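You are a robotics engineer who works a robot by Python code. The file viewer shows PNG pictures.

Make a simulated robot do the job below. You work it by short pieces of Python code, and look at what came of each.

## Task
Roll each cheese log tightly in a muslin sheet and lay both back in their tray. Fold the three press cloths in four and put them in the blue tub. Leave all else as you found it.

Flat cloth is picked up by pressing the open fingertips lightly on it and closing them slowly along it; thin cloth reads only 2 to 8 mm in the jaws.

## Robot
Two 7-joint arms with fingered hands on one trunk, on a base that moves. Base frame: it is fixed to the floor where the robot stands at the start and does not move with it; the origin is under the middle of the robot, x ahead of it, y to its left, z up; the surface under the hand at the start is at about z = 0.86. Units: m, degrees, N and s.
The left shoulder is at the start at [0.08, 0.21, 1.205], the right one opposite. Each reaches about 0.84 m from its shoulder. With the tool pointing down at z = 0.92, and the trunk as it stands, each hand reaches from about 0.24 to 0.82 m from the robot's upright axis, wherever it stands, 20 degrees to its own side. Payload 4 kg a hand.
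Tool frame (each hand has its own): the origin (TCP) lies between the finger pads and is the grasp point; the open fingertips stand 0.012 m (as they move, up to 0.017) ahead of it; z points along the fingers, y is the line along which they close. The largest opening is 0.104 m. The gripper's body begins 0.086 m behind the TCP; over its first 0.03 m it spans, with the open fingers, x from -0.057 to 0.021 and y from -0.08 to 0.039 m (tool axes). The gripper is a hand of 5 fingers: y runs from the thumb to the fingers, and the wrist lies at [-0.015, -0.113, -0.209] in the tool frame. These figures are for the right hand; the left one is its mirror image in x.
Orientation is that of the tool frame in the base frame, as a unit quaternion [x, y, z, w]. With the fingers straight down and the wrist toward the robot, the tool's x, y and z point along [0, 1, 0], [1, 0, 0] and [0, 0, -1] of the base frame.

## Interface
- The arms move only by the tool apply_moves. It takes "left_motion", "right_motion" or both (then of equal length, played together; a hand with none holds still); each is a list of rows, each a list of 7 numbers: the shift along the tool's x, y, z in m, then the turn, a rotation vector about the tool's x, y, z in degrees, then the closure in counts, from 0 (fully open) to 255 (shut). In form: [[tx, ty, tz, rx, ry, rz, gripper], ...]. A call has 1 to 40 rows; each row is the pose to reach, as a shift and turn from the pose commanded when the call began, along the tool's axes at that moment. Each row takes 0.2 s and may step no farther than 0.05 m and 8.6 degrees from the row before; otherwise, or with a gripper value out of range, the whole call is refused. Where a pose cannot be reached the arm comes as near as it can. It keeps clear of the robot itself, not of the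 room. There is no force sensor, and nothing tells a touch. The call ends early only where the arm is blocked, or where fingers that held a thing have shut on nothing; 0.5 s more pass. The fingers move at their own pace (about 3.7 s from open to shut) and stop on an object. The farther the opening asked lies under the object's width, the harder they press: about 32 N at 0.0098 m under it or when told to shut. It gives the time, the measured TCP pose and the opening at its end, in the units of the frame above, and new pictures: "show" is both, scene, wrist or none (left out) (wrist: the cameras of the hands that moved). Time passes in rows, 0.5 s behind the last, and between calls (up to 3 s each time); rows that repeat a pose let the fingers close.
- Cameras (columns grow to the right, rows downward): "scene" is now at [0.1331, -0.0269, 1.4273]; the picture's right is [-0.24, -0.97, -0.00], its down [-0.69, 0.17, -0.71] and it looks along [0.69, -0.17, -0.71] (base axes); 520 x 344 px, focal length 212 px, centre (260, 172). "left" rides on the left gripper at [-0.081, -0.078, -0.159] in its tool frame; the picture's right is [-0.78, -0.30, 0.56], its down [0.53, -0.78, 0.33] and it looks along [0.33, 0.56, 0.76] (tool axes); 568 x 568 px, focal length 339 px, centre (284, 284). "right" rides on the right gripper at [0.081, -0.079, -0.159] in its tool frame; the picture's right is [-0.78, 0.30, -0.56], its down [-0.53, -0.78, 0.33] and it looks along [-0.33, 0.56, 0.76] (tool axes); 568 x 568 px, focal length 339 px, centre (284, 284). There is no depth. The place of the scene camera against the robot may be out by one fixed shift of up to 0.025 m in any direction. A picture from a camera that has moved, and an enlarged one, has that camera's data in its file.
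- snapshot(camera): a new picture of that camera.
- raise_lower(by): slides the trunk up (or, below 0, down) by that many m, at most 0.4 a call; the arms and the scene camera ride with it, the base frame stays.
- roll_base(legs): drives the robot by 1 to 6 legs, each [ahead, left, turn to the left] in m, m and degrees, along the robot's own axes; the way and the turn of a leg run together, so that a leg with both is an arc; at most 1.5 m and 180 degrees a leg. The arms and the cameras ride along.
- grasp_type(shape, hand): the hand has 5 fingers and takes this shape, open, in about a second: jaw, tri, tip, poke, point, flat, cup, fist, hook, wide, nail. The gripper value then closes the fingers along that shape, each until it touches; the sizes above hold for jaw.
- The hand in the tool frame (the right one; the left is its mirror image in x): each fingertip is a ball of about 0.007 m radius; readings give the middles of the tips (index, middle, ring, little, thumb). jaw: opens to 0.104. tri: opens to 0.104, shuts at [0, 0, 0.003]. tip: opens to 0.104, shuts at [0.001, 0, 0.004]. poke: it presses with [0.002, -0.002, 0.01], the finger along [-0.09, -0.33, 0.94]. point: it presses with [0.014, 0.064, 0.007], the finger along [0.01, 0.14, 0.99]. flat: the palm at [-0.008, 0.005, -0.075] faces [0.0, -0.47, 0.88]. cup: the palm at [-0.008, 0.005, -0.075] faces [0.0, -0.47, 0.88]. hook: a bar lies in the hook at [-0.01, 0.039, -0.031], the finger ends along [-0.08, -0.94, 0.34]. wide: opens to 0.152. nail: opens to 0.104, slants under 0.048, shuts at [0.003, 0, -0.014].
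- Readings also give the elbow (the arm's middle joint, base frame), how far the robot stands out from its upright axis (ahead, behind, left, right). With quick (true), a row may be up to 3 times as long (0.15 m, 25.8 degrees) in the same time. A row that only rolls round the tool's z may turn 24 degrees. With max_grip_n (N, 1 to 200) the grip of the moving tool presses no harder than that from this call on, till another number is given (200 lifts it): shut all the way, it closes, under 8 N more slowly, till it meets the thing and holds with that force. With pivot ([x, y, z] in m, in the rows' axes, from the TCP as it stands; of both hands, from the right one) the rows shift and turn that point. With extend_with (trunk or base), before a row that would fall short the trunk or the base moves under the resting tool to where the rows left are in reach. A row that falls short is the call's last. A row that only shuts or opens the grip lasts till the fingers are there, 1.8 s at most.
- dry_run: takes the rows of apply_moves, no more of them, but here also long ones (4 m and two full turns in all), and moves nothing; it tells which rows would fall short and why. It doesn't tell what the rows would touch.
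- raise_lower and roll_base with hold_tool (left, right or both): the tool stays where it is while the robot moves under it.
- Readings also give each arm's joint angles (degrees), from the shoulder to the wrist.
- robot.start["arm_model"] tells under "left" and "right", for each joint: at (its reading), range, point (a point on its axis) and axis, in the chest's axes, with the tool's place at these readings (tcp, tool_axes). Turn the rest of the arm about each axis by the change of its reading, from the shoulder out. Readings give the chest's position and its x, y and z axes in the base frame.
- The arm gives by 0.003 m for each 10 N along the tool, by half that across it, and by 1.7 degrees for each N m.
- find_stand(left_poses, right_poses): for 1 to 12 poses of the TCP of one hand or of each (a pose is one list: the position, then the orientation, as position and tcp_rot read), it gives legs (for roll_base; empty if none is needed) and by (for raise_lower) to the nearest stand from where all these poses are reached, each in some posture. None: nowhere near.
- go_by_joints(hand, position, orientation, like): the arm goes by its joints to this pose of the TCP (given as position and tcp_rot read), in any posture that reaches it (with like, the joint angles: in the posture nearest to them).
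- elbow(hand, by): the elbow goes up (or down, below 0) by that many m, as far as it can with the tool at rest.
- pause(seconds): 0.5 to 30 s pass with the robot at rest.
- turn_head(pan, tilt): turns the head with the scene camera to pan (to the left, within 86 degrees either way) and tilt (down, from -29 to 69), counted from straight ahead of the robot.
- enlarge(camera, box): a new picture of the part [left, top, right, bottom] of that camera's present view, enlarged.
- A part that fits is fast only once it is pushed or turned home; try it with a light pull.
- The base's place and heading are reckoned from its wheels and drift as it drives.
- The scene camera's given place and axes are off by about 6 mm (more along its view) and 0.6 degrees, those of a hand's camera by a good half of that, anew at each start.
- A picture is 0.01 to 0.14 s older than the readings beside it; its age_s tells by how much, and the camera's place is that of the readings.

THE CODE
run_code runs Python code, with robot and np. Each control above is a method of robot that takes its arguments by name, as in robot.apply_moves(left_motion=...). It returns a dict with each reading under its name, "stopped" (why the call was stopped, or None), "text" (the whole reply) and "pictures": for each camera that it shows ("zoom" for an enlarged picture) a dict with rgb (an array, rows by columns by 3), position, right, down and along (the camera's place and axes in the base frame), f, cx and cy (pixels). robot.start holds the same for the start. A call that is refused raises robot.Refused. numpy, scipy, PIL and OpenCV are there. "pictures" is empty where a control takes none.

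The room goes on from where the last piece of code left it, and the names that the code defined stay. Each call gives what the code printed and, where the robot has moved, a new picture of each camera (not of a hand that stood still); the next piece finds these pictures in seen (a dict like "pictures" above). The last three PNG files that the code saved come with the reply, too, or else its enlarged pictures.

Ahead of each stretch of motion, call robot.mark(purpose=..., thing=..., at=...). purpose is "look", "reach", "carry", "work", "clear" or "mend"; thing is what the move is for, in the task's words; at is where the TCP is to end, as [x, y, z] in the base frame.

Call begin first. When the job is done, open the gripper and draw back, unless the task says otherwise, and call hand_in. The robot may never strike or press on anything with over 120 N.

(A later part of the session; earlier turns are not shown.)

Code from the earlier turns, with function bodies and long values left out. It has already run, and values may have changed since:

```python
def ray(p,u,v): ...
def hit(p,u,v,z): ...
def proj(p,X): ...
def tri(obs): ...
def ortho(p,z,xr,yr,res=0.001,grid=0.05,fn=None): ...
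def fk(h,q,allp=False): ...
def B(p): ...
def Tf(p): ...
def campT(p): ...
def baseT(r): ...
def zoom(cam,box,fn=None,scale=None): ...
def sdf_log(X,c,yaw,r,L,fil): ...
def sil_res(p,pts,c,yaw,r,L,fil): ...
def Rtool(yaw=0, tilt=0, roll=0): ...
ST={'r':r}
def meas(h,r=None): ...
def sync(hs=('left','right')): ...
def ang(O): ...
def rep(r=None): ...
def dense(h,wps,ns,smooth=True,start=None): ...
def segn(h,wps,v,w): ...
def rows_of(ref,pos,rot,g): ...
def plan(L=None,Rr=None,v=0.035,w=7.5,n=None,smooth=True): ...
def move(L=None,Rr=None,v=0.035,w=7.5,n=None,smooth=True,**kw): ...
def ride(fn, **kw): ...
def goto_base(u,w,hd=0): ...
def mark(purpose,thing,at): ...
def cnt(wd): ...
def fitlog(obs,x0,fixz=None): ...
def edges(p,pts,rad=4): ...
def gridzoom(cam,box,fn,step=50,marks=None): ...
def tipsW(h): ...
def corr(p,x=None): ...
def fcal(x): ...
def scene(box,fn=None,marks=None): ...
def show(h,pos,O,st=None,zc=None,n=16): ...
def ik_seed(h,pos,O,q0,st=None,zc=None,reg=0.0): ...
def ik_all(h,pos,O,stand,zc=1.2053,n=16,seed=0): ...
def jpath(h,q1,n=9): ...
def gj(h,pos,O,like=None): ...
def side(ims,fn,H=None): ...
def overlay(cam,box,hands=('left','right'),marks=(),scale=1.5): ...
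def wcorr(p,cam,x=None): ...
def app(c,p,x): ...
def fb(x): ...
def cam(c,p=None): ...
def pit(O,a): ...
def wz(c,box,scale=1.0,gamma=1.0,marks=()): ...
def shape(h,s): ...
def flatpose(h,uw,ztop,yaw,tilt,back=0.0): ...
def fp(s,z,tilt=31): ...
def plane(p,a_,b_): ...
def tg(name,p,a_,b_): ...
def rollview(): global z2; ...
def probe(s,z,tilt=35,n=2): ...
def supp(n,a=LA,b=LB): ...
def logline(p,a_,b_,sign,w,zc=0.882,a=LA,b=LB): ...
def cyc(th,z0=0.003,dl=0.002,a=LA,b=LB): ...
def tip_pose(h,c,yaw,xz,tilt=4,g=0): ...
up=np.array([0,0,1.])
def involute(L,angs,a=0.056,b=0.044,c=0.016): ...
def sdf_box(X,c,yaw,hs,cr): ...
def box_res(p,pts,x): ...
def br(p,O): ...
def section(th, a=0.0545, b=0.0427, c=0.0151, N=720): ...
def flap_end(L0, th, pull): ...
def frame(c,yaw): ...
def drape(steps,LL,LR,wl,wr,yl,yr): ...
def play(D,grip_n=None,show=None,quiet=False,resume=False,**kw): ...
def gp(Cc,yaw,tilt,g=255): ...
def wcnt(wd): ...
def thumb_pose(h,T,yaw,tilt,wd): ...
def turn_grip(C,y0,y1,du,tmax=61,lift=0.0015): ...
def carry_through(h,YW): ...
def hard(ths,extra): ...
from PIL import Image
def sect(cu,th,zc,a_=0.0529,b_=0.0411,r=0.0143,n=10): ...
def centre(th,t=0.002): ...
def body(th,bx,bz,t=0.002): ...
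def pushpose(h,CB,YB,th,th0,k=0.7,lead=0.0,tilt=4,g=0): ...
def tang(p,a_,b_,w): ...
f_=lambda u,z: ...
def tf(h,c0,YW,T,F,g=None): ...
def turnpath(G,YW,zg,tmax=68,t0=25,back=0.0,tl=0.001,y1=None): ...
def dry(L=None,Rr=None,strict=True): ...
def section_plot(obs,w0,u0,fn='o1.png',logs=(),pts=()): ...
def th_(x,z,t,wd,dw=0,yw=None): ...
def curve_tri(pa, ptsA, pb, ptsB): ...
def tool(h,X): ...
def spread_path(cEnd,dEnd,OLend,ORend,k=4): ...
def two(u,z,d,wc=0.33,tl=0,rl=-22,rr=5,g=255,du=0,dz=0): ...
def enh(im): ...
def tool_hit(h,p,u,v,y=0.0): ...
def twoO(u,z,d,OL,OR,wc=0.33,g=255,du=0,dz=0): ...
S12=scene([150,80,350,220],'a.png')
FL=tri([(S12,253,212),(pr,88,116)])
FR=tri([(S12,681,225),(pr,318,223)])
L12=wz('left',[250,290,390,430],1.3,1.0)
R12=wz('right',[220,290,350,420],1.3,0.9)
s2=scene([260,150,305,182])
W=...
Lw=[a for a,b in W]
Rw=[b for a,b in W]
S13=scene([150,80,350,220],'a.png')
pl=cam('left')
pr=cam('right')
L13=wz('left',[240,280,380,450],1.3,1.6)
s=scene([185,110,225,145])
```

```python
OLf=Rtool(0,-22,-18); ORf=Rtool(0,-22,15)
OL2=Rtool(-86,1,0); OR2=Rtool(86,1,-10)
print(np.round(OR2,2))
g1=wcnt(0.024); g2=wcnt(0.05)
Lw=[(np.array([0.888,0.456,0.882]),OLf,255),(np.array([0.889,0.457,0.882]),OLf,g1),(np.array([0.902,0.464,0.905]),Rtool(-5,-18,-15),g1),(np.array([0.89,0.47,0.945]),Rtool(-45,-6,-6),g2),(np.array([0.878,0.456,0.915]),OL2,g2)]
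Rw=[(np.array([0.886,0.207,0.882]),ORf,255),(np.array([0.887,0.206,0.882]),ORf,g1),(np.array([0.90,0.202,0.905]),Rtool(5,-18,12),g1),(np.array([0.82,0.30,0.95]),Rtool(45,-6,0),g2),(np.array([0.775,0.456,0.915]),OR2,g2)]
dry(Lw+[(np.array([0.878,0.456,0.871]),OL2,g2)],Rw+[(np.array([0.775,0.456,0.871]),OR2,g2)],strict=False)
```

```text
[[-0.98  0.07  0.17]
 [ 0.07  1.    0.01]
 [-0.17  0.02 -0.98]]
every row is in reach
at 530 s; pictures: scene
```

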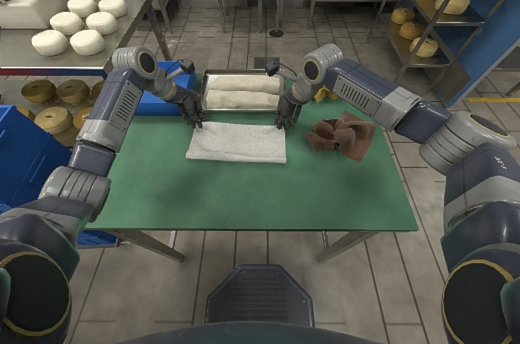

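```python
OL2=Rtool(-92,1,3); OR2=Rtool(88,1,-8)
Lw[-1]=(np.array([0.875,0.456,0.92]),OL2,g2); Rw[-1]=(np.array([0.775,0.456,0.92]),OR2,g2)
dry(Lw,Rw)
mark('work','white press cloth (first fold)',Lw[0][0])
move(Lw[:1],Rw[:1],n=[2],quiet=True)
mark('clear','white press cloth',Lw[2][0])
move(Lw[1:3],Rw[1:3],n=[6,3],quiet=True)
mark('reach','white press cloth (left end)',Lw[-1][0])
move(Lw[3:],Rw[3:],n=[6,7])
S14=scene([160,90,320,196],'a.png')
```

```text
every row is in reach
t=538.1 stopped: None base [0.3012 0.2609 0.9   ] chest z 1.207
  left [0.8748 0.4566 0.9199] ytr [-92.1   1.3   3. ] err mm [-0.2  0.6 -0.1] w 0.0479 elbow [0.59 0.62 1.06] q [ 30  62 -47  53  80 -94 -82]
  right [0.7745 0.4558 0.92  ] ytr [88.2  0.8 -8.2] err mm [-0.5 -0.2  0. ] w 0.0490 elbow [0.67 0.05 1.12] q [ -3  74 -82  68  78 -52 -22]
at 538 s; pictures: scene, right, left, a.png
```

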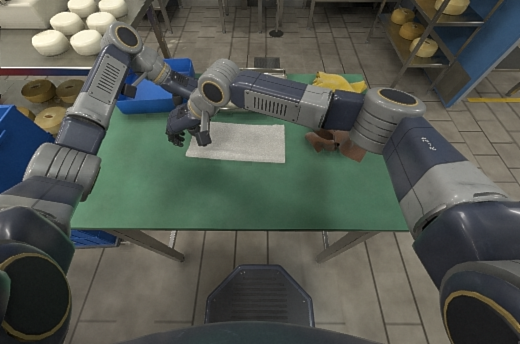

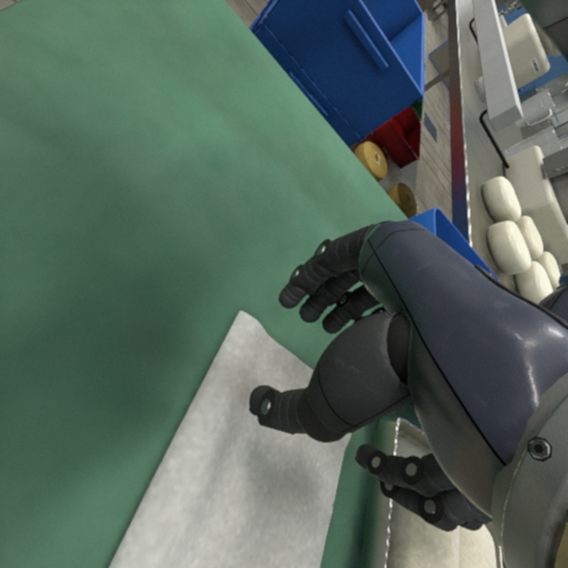

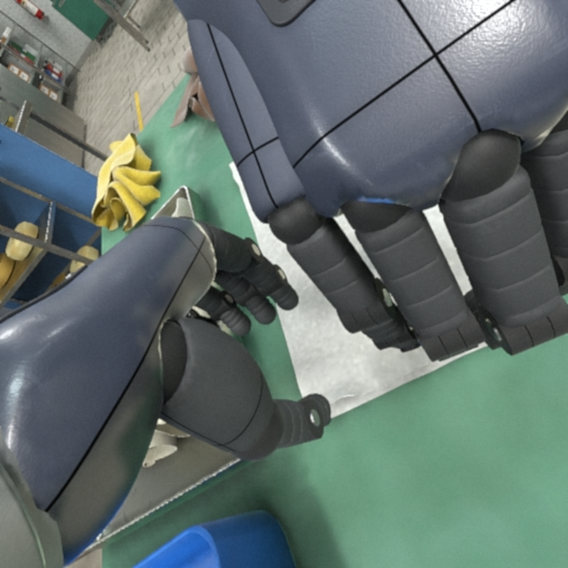

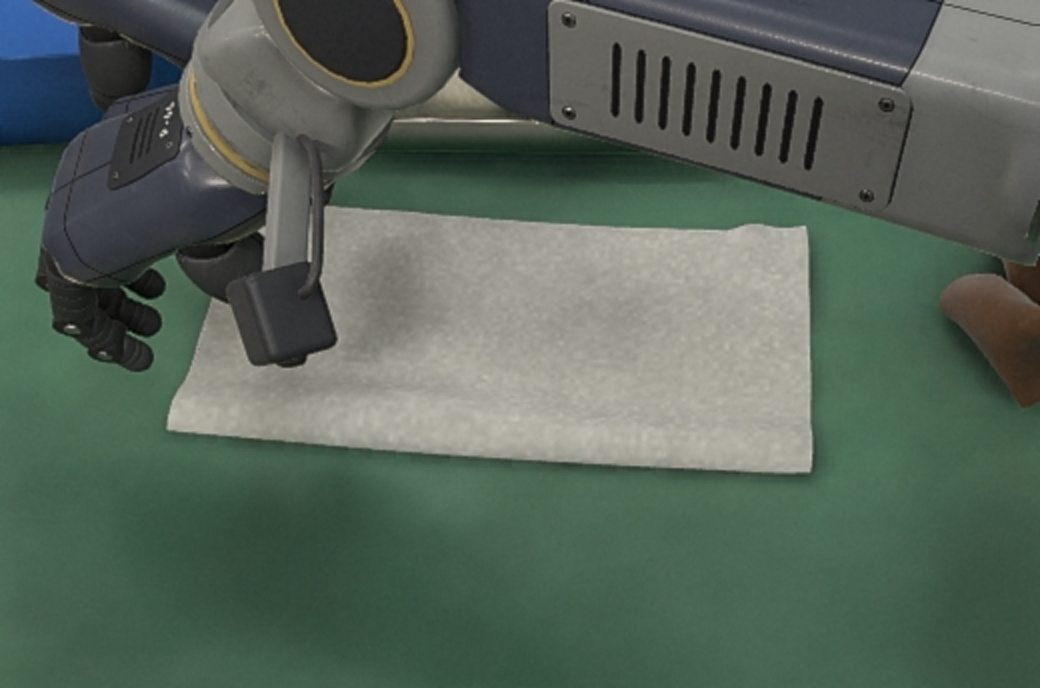

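```python
L14=wz('left',[260,290,500,470],1.6,2.0); R14=wz('right',[190,280,350,440],1.4,1.3)
Image.fromarray(L14['rgb']).save('a.png'); Image.fromarray(R14['rgb']).save('b.png')
pl=cam('left'); pr=cam('right')
for uv in [(335,417),(400,388),(480,349),(300,395),(280,320)]: print(uv,hit(pl,*uv,0.862))
print(tri([(pr,241,311),(S14,168,428)]), hit(pr,313,372,0.862),hit(pr,275,340,0.863))
print([hit(S14,*uv,0.863) for uv in [(806,227),(812,400),(811,470),(212,300)]])
print(tipsW('left'),tipsW('right'))
```

```text
(335, 417) [0.8946 0.4831 0.862 ]
(400, 388) [0.848  0.4865 0.862 ]
(480, 349) [0.7992 0.4886 0.862 ]
(300, 395) [0.9135 0.4588 0.862 ]
(280, 320) [0.9076 0.3977 0.862 ]
(array([0.7653, 0.4874, 0.8702]), [array([-0.6,  0.2]), array([-0.5, -0.7])]) [0.8541 0.4838 0.862 ] [0.8064 0.488  0.863 ]
[array([0.898 , 0.1888, 0.863 ]), array([0.7905, 0.1904, 0.863 ]), array([0.7515, 0.1926, 0.863 ]), array([0.8457, 0.4828, 0.863 ])]
[array([0.8668, 0.4251, 0.9167]), array([0.8842, 0.4242, 0.9178]), array([0.9015, 0.4232, 0.9218]), array([0.9149, 0.4204, 0.9354]), array([0.8766, 0.4885, 0.9158])] [array([0.7703, 0.4873, 0.9152]), array([0.7874, 0.4877, 0.9182]), array([0.8037, 0.4877, 0.9227]), array([0.8158, 0.4884, 0.9383]), array([0.7744, 0.4234, 0.9166])]
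at 538 s; pictures: a.png, b.png
```

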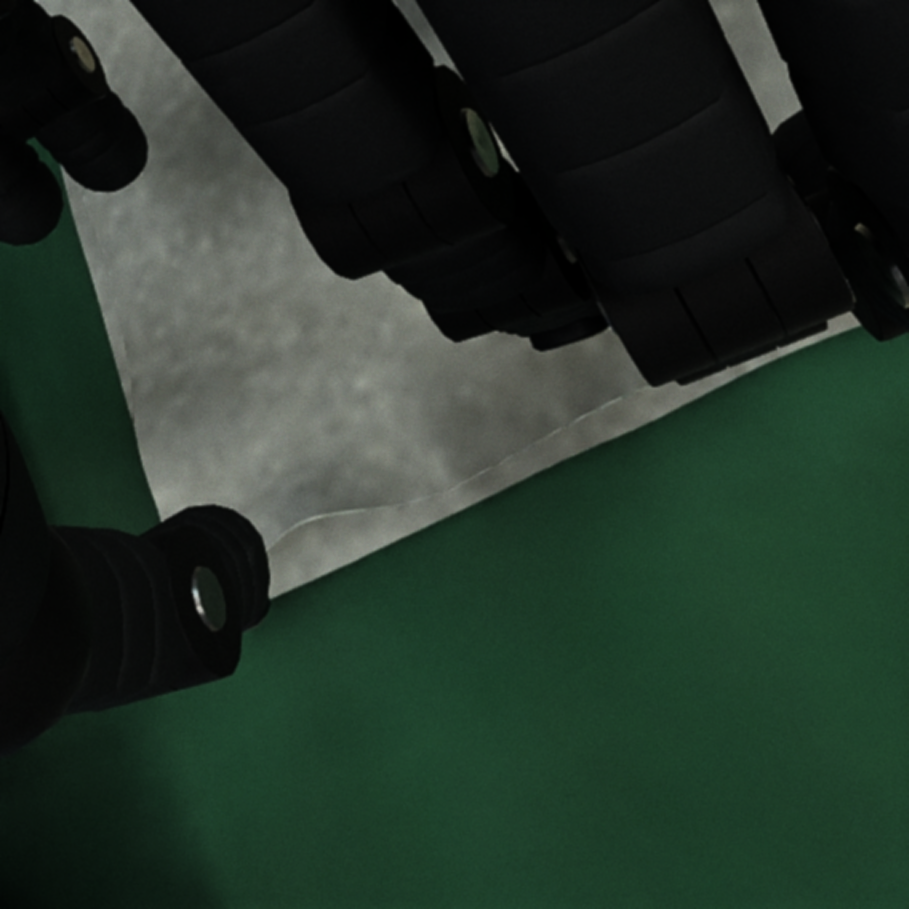

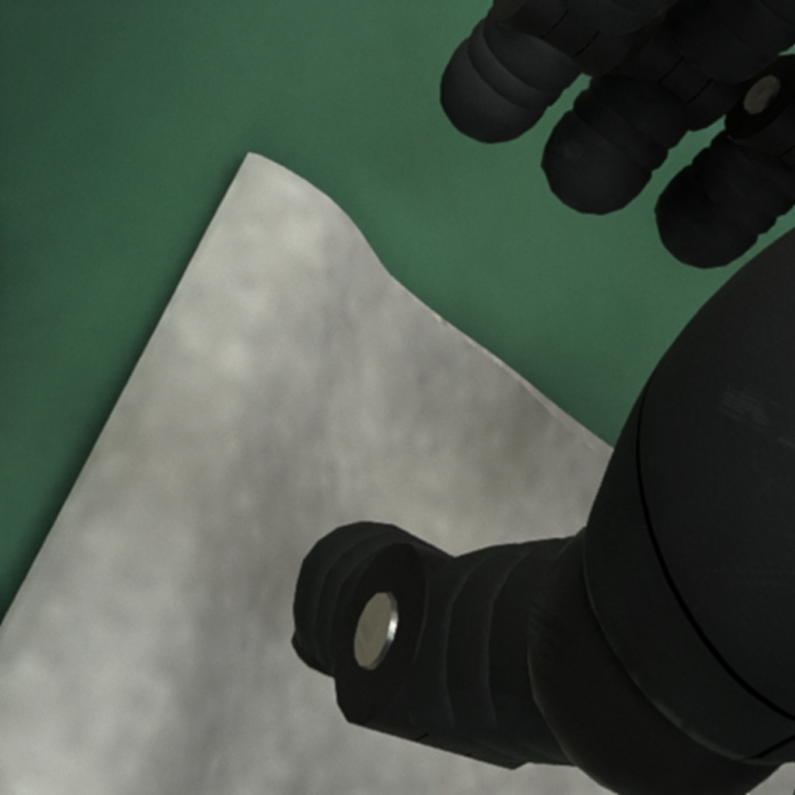

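```python
def endpose(s,wL=0.4885,wR=0.492,uL=0.884,uR=0.783,w0=0.048,w1=0.0,k=0.42,zL=0.8714,zR=0.8714):
    wd=w0+(w1-w0)*s; sh=k*(w0-wd)
    return (np.array([uL,wL-(w0/2+0.008)-sh,zL]),Rtool(-92,1.8+0.8*s,2),wcnt(wd+0.001)),(np.array([uR,wR-(w0/2+0.007)-sh,zR]),Rtool(88,-0.5-0.5*s,-4),wcnt(wd+0.001))
a,b=endpose(0)
Lw=[(a[0]+up*0.012,a[1],a[2]),a]; Rw=[(b[0]+up*0.012,b[1],b[2]),b]
a,b=endpose(0.55); Lw.append(a); Rw.append(b)
dry(Lw,Rw)
mark('reach','white press cloth (left end)',a[0])
move(Lw,Rw,n=[3,3,8],grip_n=8,smooth=False)
L15=wz('left',[230,270,430,470],1.4,1.0); R15=wz('right',[170,250,370,450],1.4,1.0); side([L15['rgb'],R15['rgb']],'a.png')
print(np.round(tipsW('left'),4),np.round(tipsW('right'),4))
```

```text
every row is in reach
t=541.4 stopped: None base [0.3012 0.2609 1.    ] chest z 1.206
  left [0.884  0.4464 0.8721] ytr [-92.1   2.    1.7] err mm [-0.   1.   0.7] w 0.0202 elbow [0.6  0.6  1.05] q [ 26  60 -47  44  78 -90 -88]
  right [0.7823 0.4509 0.8727] ytr [87.9 -0.5 -4.1] err mm [-0.7  0.9  1.3] w 0.0199 elbow [0.66 0.06 1.1 ] q [ -5  69 -82  60  82 -51 -30]
[[0.8791 0.4309 0.8693]
 [0.8946 0.4296 0.8705]
 [0.912  0.4326 0.8736]
 [0.926  0.431  0.8864]
 [0.8833 0.4589 0.8701]] [[0.777  0.468  0.8678]
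 [0.7937 0.4671 0.8703]
 [0.8105 0.4628 0.8734]
 [0.8253 0.4633 0.8884]
 [0.782  0.4377 0.8721]]
at 541 s; pictures: scene, right, left, a.png
```

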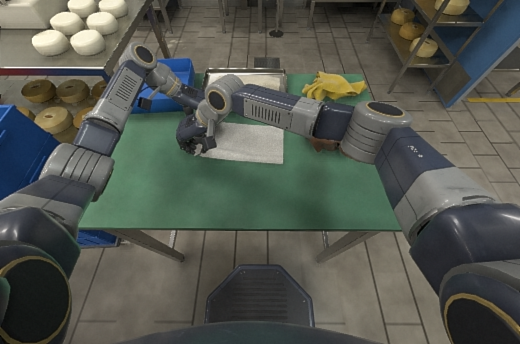

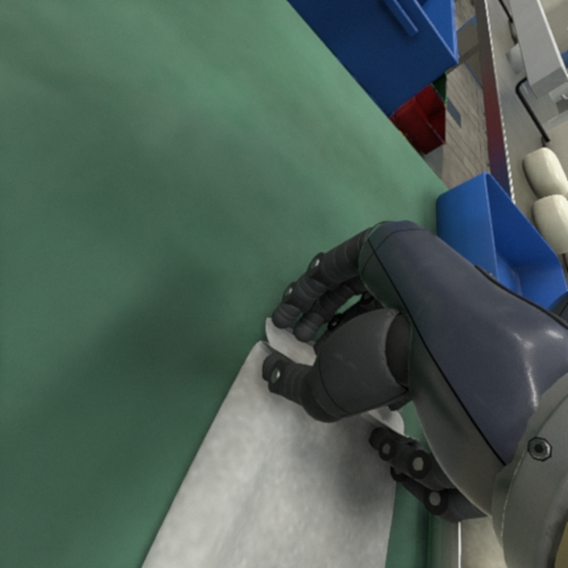

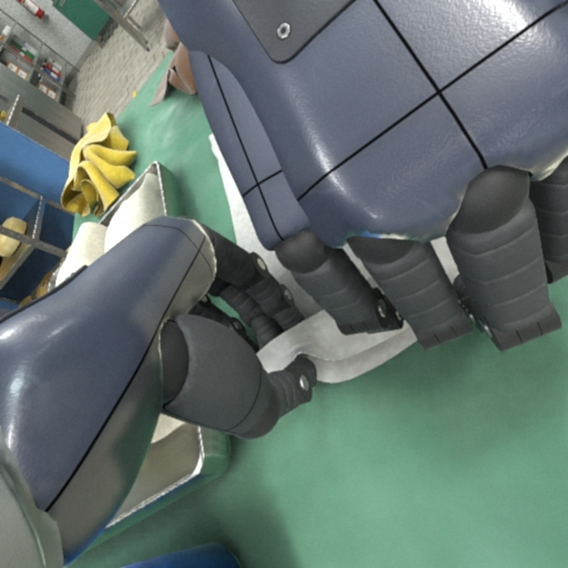

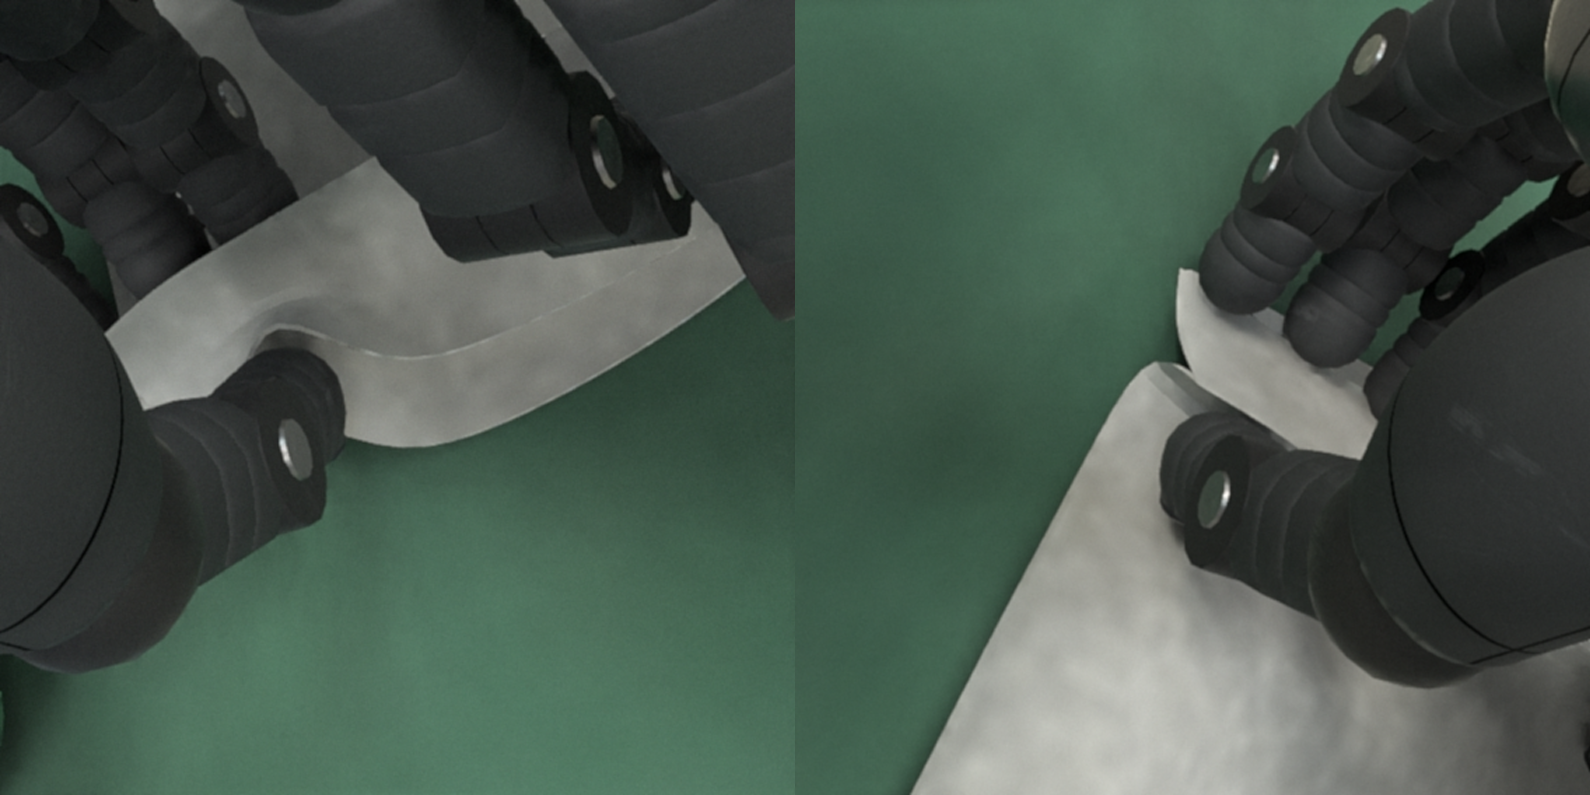

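```python
a,b=endpose(1.0,k=0.38); a=(a[0],a[1],255); b=(b[0],b[1],255)
move([a],[b],n=[7],grip_n=8,smooth=False,quiet=True)
move([a],[b],n=[2],grip_n=20,quiet=True)
print(ST['r']['left_width'],ST['r']['right_width'])
Lw=[(a[0]+[0,-0.006,0.015],Rtool(-92,0,2),255),(a[0]+[0,-0.03,0.05],Rtool(-92,-3,2),255)]
Rw=[(b[0]+[0,-0.006,0.015],Rtool(88,1,-4),255),(b[0]+[0,-0.03,0.05],Rtool(88,4,-4),255)]
mark('work','white press cloth (second fold)',[0.877,0.225,0.885])
move(Lw,Rw,n=[2,3])
L16=wz('left',[230,250,500,520],1.4,1.0); R16=wz('right',[130,250,400,520],1.4,1.0); side([L16['rgb'],R16['rgb']],'a.png')
S16=scene([160,90,320,196],'b.png')
```

```text
0.0071 0.0105
t=545.8 stopped: None base [0.3012 0.2609 1.    ] chest z 1.206
  left [0.8836 0.409  0.9215] ytr [-92.1  -3.1   2. ] err mm [-0.4  0.7  0.1] w 0.0032 elbow [0.61 0.59 1.06] q [ 24  64 -50  52  77 -91 -75]
  right [0.7827 0.4121 0.9211] ytr [88.   4.2 -3.8] err mm [-0.3 -0.7 -0.3] w 0.0092 elbow [0.66 0.01 1.1 ] q [  6  70 -80  71  84 -54 -30]
at 546 s; pictures: scene, right, left, a.png, b.png
```

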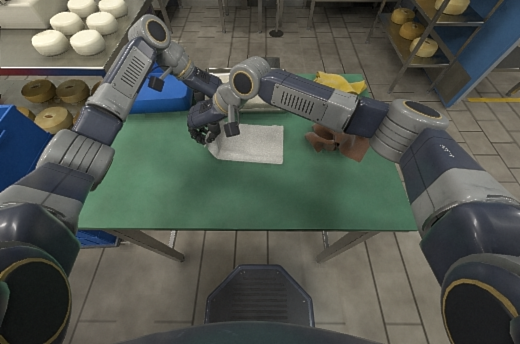

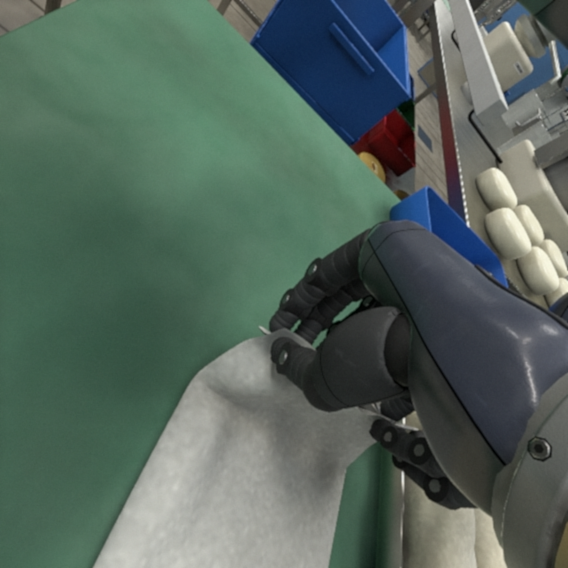

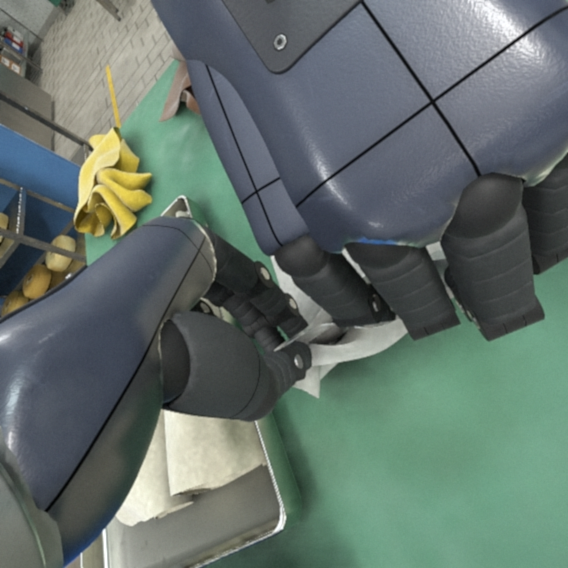

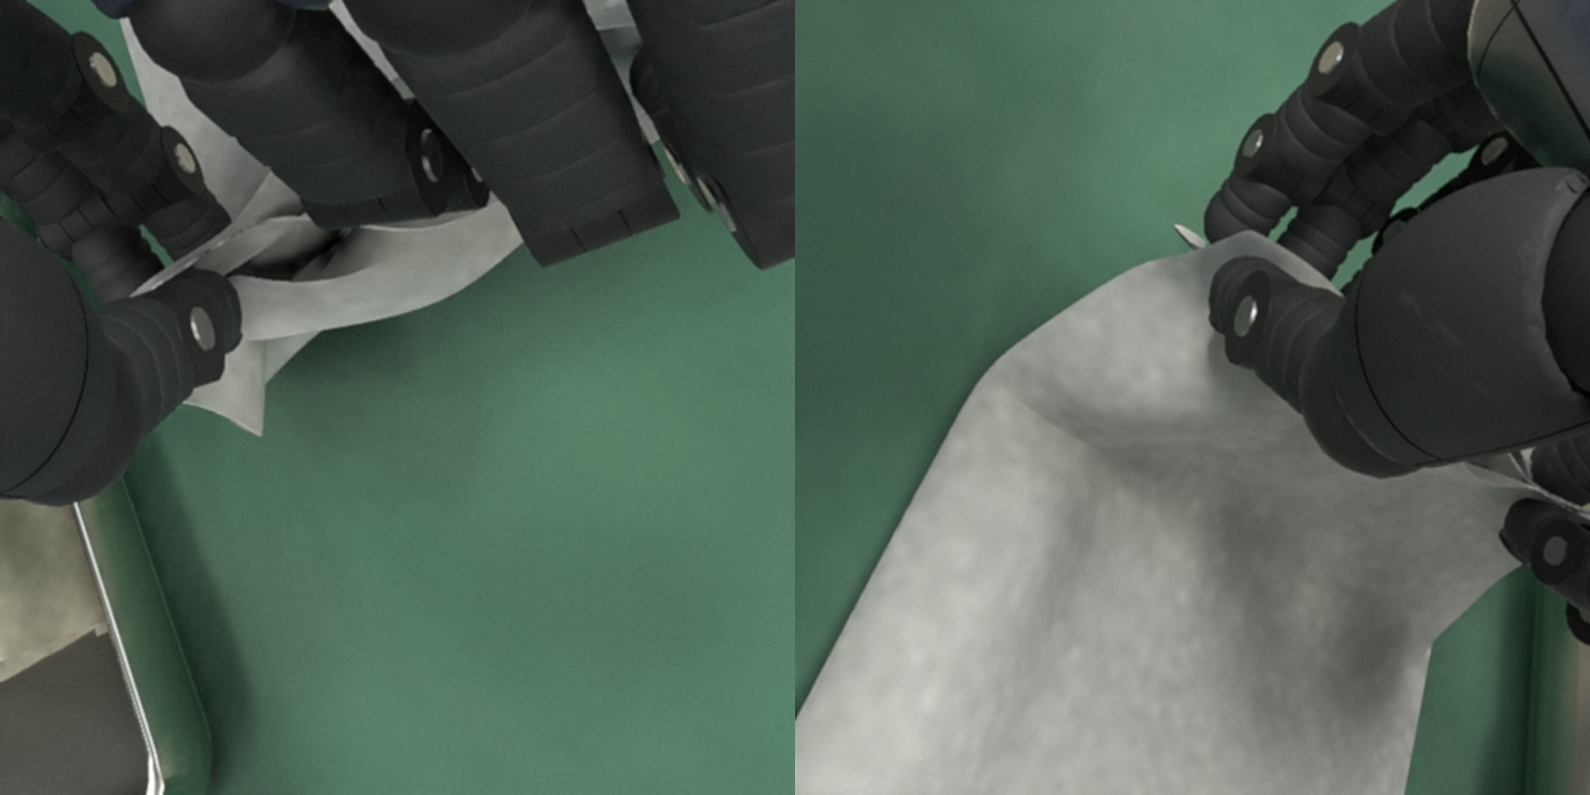

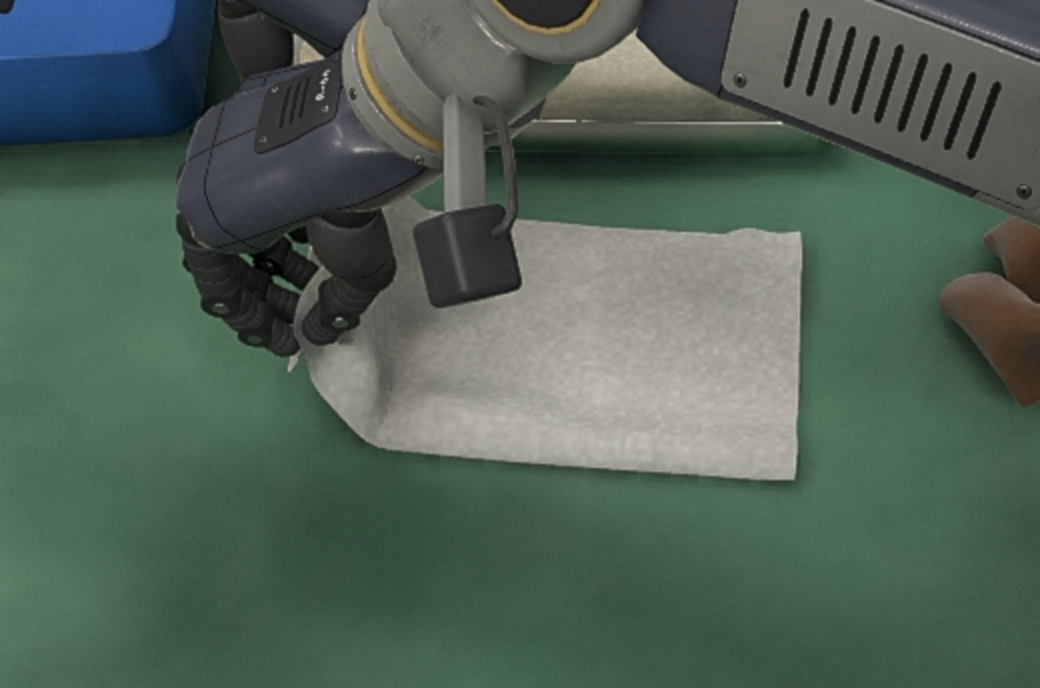

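```python
print([hit(S16,*uv,0.863) for uv in [(801,232),(796,478)]])
def pair2(w,z,du,tl,tr,g=255,dw=0.003): return (np.array([0.884+du,w,z]),Rtool(-92,tl,2),g),(np.array([0.783+du,w+dw,z]),Rtool(88,tr,-4),g)
W=[pair2(0.36,0.94,-0.004,-8,10),pair2(0.30,0.927,-0.009,-14,18),pair2(0.252,0.888,-0.013,-18,24)]
Lw=[a for a,b in W];Rw=[b for a,b in W]
dry(Lw,Rw)
move(Lw,Rw,n=[4,4,5])
L17=wz('left',[200,200,568,568],1.4,1.0); R17=wz('right',[100,150,460,510],1.4,1.0); side([L17['rgb'],R17['rgb']],'a.png')
S17=scene([190,95,320,181],'b.png')
```

```text
[array([0.8942, 0.1914, 0.863 ]), array([0.7469, 0.1995, 0.863 ])]
every row is in reach
t=549.7 stopped: None base [0.3012 0.2609 0.9   ] chest z 1.205
  left [0.8711 0.2523 0.8883] ytr [-92.  -17.8   2.2] err mm [0.1 0.3 0.3] w 0.0032 elbow [0.65 0.49 1.08] q [  0  68 -58  47  66 -83 -55]
  right [0.7703 0.2546 0.8874] ytr [88.1 24.  -4. ] err mm [ 0.3 -0.4 -0.6] w 0.0088 elbow [ 0.53 -0.12  1.  ] q [ 45  48 -80  84 100 -59 -70]
at 550 s; pictures: scene, right, left, a.png, b.png
```

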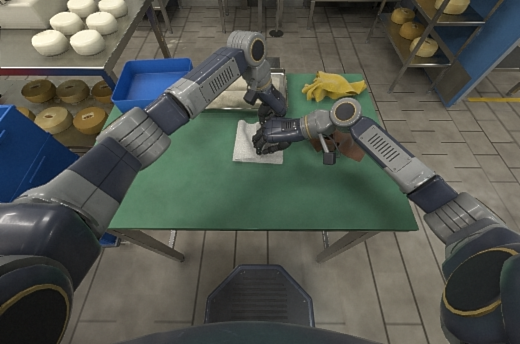

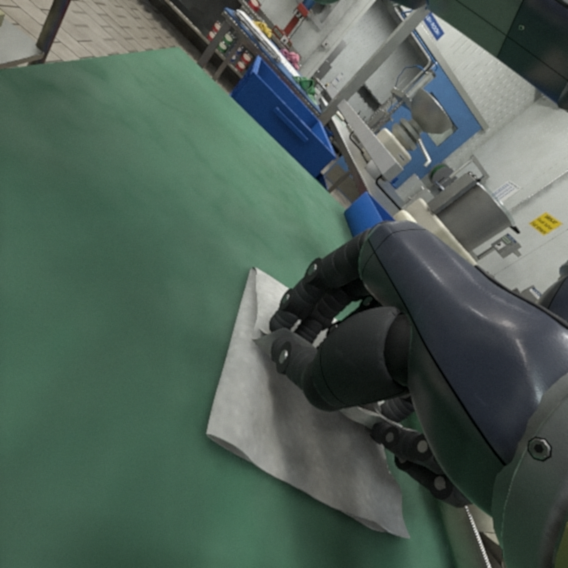

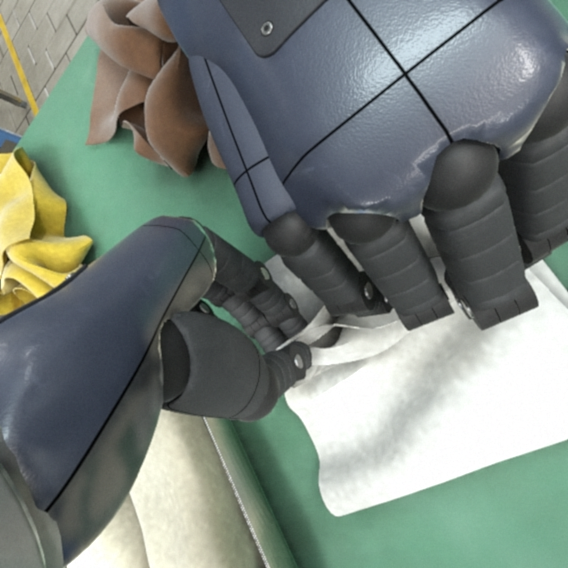

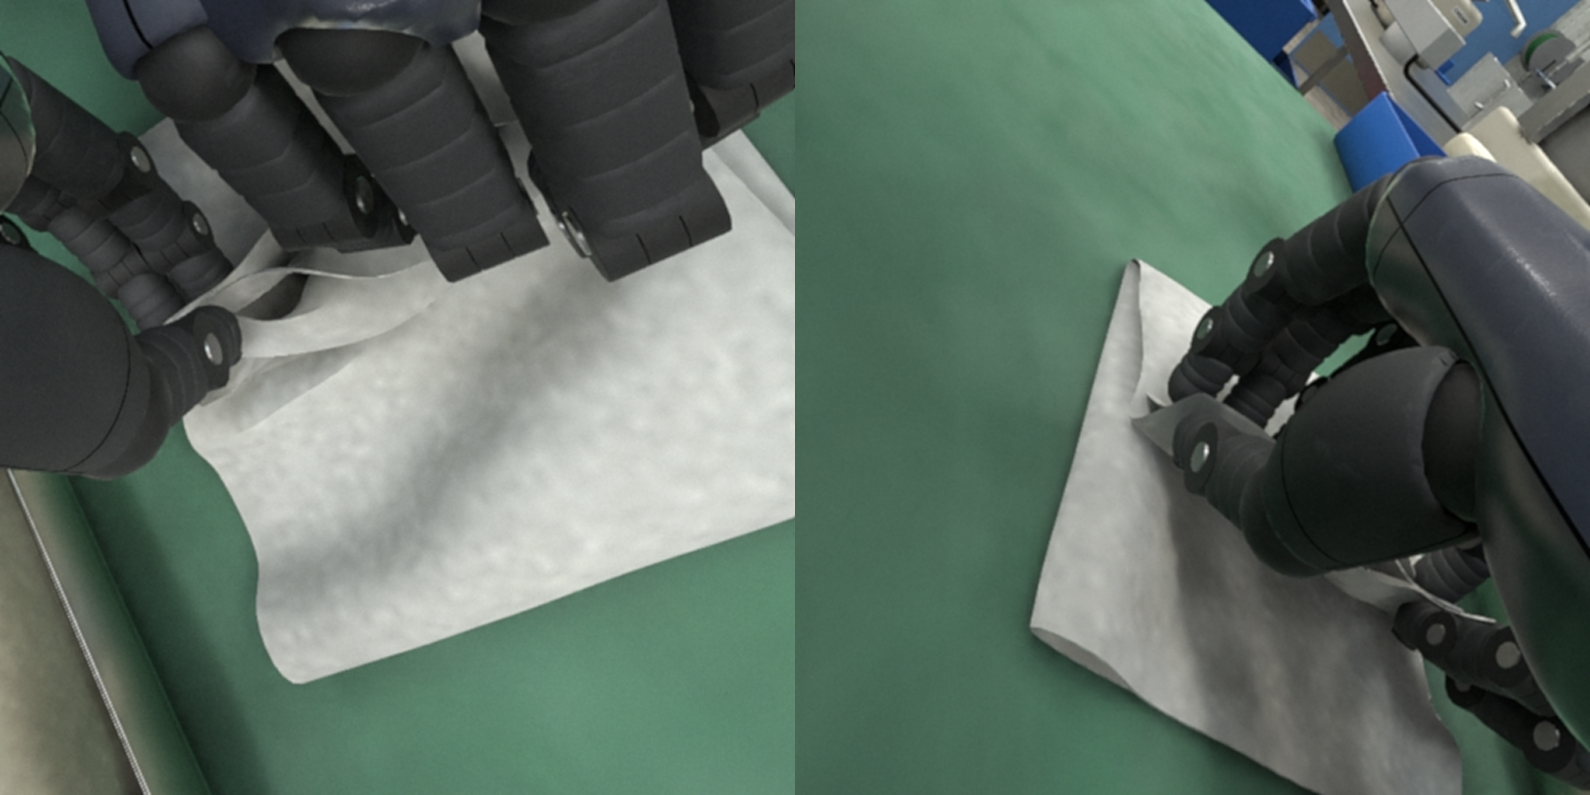

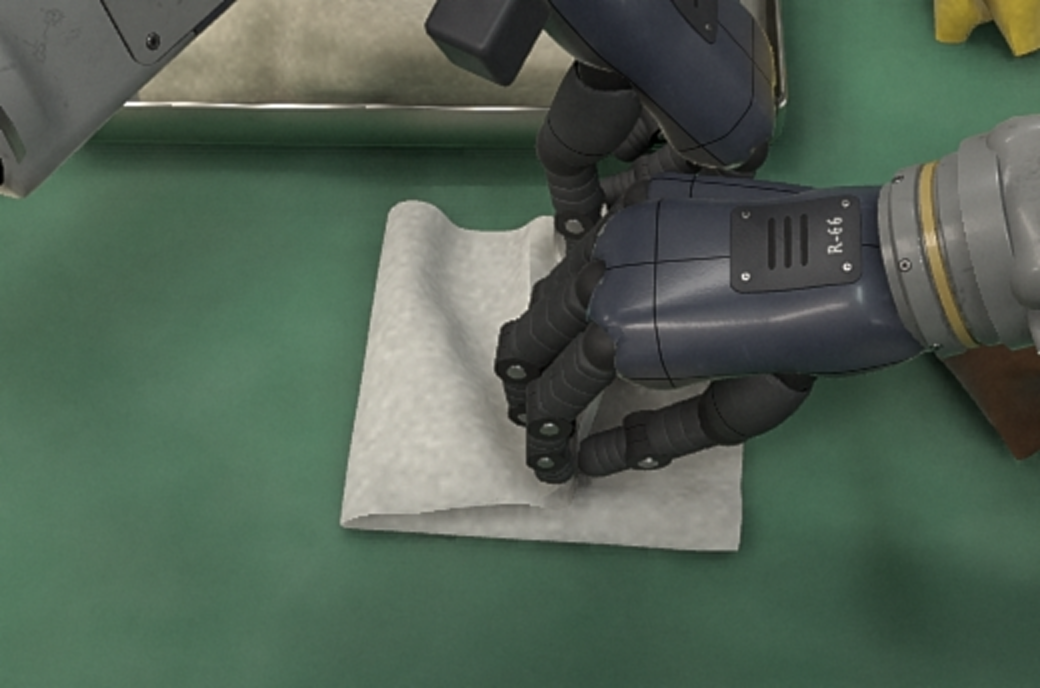

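```python
pl=cam('left'); pr=cam('right')
print('near fold',tri([(S17,340,524),(pr,253,267)]),'near right',tri([(S17,738,550),(pr,207,434)]))
print('far fold',tri([(S17,392,208),(pl,338,516)]), 'far right',hit(pr,409,538,0.863))
print('flap near edge',tri([(S17,530,505),(pr,256,328)]))
```

```text
near fold (array([0.7548, 0.3468, 0.8641]), [array([-0.1, -1.3]), array([-0.6, -0.1])]) near right (array([0.744 , 0.2   , 0.8669]), [array([-0.2, -1.7]), array([-1.5, -0.1])])
far fold (array([0.9   , 0.3363, 0.8763]), [array([-1.5, -1.3]), array([ 0.2, -1.8])]) far right [0.9005 0.1983 0.863 ]
flap near edge (array([0.7606, 0.2763, 0.8701]), [array([-0. , -1.9]), array([-1.1, -0.2])])
at 550 s; pictures: none, as the robot has not moved
```

```python
g1=wcnt(0.03)
W=[pair2(0.246,0.885,-0.015,-18,24),pair2(0.243,0.885,-0.015,-8,12,g1),pair2(0.205,0.888,-0.015,0,4,g1),pair2(0.185,0.925,-0.015,0,4,g1)]
Lw=[a for a,b in W];Rw=[b for a,b in W]
Lw.append((np.array([0.86,0.27,0.965]),Rtool(-90,5,2),g1)); Rw.append((np.array([0.74,0.10,0.97]),Rtool(80,4,0),g1))
dry(Lw,Rw)
move(Lw[:1],Rw[:1],n=[2],quiet=True)
mark('clear','white press cloth',Lw[3][0])
move(Lw[1:],Rw[1:],n=[7,4,3,4])
L18=wz('left',[200,200,568,568],1.4,1.3); R18=wz('right',[0,0,400,400],1.4,1.0); side([L18['rgb'],R18['rgb']],'a.png')
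S18=scene([190,95,320,181],'b.png')
```

```text
every row is in reach
t=555.4 stopped: None base [0.3012 0.2609 1.    ] chest z 1.206
  left [0.8597 0.2707 0.9658] ytr [-89.8   5.    2. ] err mm [-0.3  0.7  0.8] w 0.0292 elbow [0.63 0.55 1.06] q [ 13  62 -46  62  78 -85 -58]
  right [0.7393 0.0996 0.9702] ytr [80.1  3.9 -0. ] err mm [-0.7 -0.4  0.2] w 0.0294 elbow [ 0.5  -0.2   1.09] q [ 62  68 -78 100  99 -76 -47]
at 555 s; pictures: scene, right, left, a.png, b.png
```

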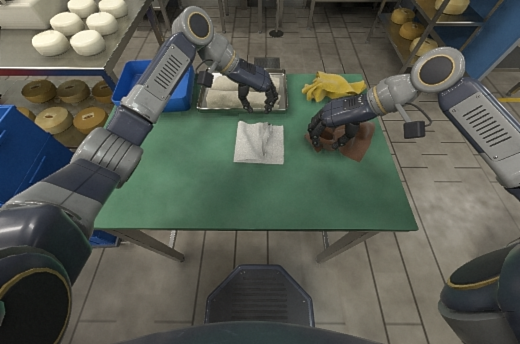

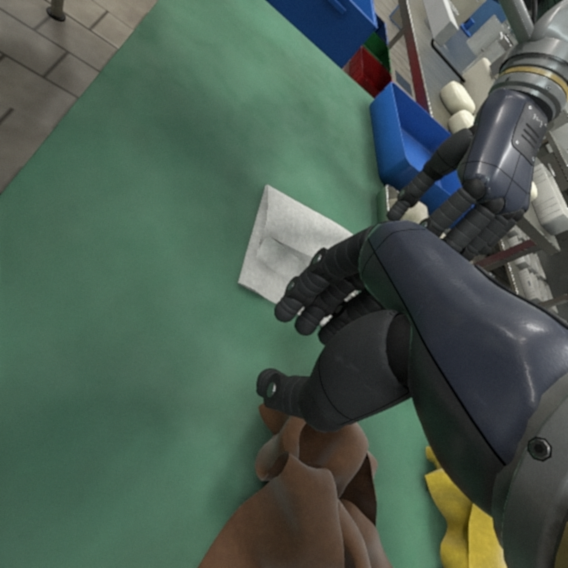

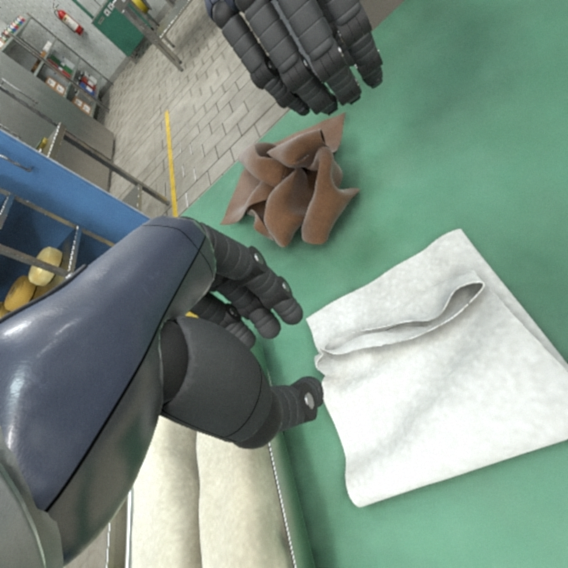

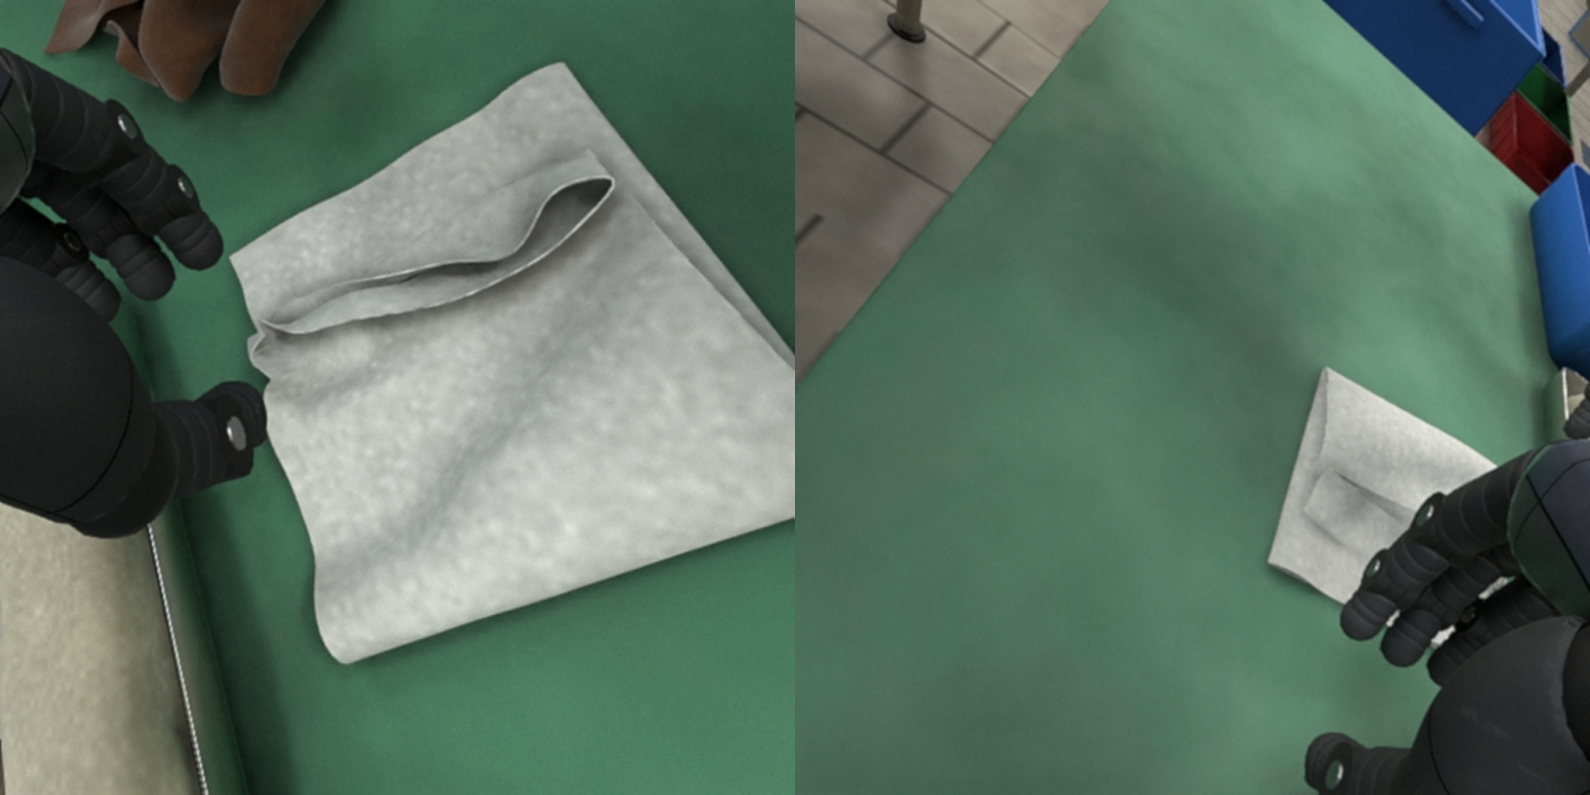

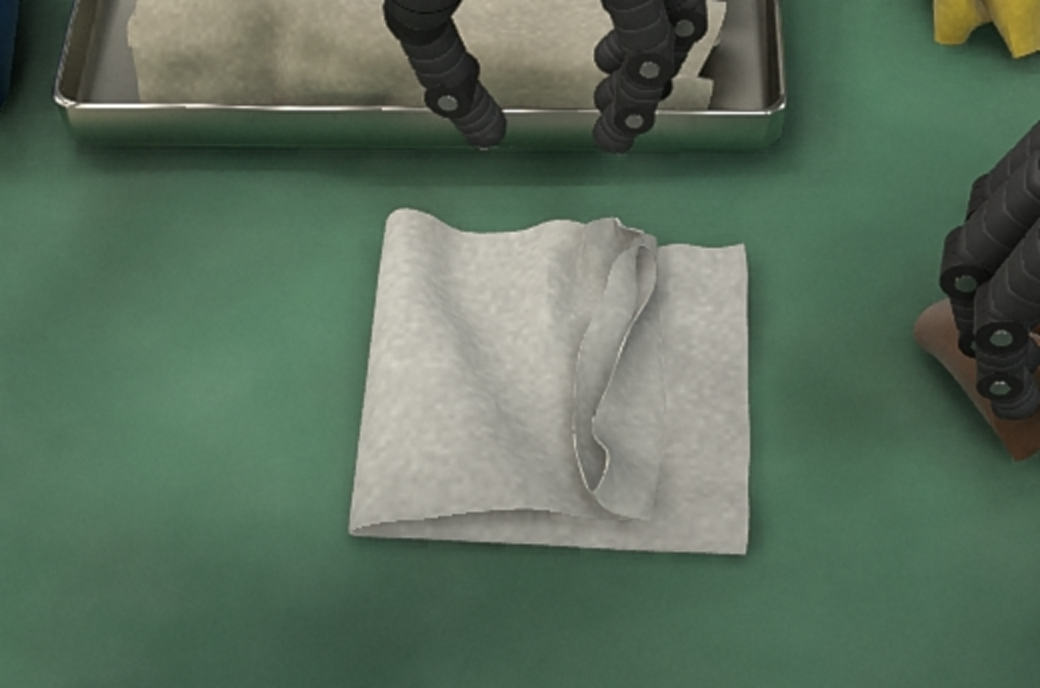

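```python
print('hem near tip',tri([(L18,613,180),(S18,591,490)]),'root near',tri([(L18,590,151),(S18,648,519)]))
print('inner edge'); curve_tri(S18,[(578,460),(574,420),(580,350),(605,290),(625,255)],L18,[(613,180),(600,210),(550,255),(480,290),(400,314),(300,335),(270,325)])
print('outer edge'); curve_tri(S18,[(606,455),(595,425),(615,360),(640,305),(655,270)],L18,[(613,180),(570,183),(548,200),(520,255),(440,265),(350,283),(290,305),(265,322)])
print('flap near edge',tri([(S18,520,510),(L18,672,243)]))
print('near fold',hit(S18,349,533,0.864),'far fold',tri([(S18,392,213),(L18,345,663)]),'R',hit(S18,747,554,0.866),hit(S18,744,244,0.863))
```

```text
hem near tip (array([0.7582, 0.2538, 0.8837]), [array([0.4, 0.1]), array([ 0.3, -0.2])]) root near (array([0.7568, 0.2329, 0.8665]), [array([-1.3, -0.6]), array([-0.9,  0.7])])
inner edge
(578, 460) [0.7791 0.2587 0.8725] err 0.1 [564. 242.]
(574, 420) [0.7962 0.2605 0.8742] err 0.3 [515. 272.]
(580, 350) [0.8252 0.2585 0.8799] err 0.3 [425. 306.]
(605, 290) [0.8566 0.2489 0.8782] err 0.4 [336. 327.]
(625, 255) [0.8742 0.241  0.8788] err 0.6 [288. 331.]
outer edge
(606, 455) [0.7855 0.2481 0.8668] err 0.0 [532. 232.]
(595, 425) [0.7971 0.2524 0.8701] err 0.1 [503. 257.]
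(615, 360) [0.8221 0.245  0.8779] err 0.2 [417. 270.]
(640, 305) [0.8506 0.2351 0.8766] err 0.3 [338. 287.]
(655, 270) [0.8734 0.2287 0.8712] err 0.1 [288. 306.]
flap near edge (array([0.7551, 0.2777, 0.8767]), [array([ 5.5, -3.1]), array([8.5, 4.5])])
near fold [0.7509 0.3432 0.864 ] far fold (array([0.8988, 0.3384, 0.8729]), [array([-6. ,  3.4]), array([-7.4, -8.1])]) R [0.7427 0.1964 0.866 ] [0.8952 0.1913 0.863 ]
at 555 s; pictures: none, as the robot has not moved
```

```python
a=wz('left',[310,250,510,400],1.7,1.6); b=wz('right',[230,180,330,290],1.2,1.2); s=scene([250,118,285,170])
Image.fromarray(a['rgb']).save('a.png'); side([b['rgb'],s['rgb'][:,200:840]],'b.png',760)
```

```text
at 555 s; pictures: a.png, b.png
```

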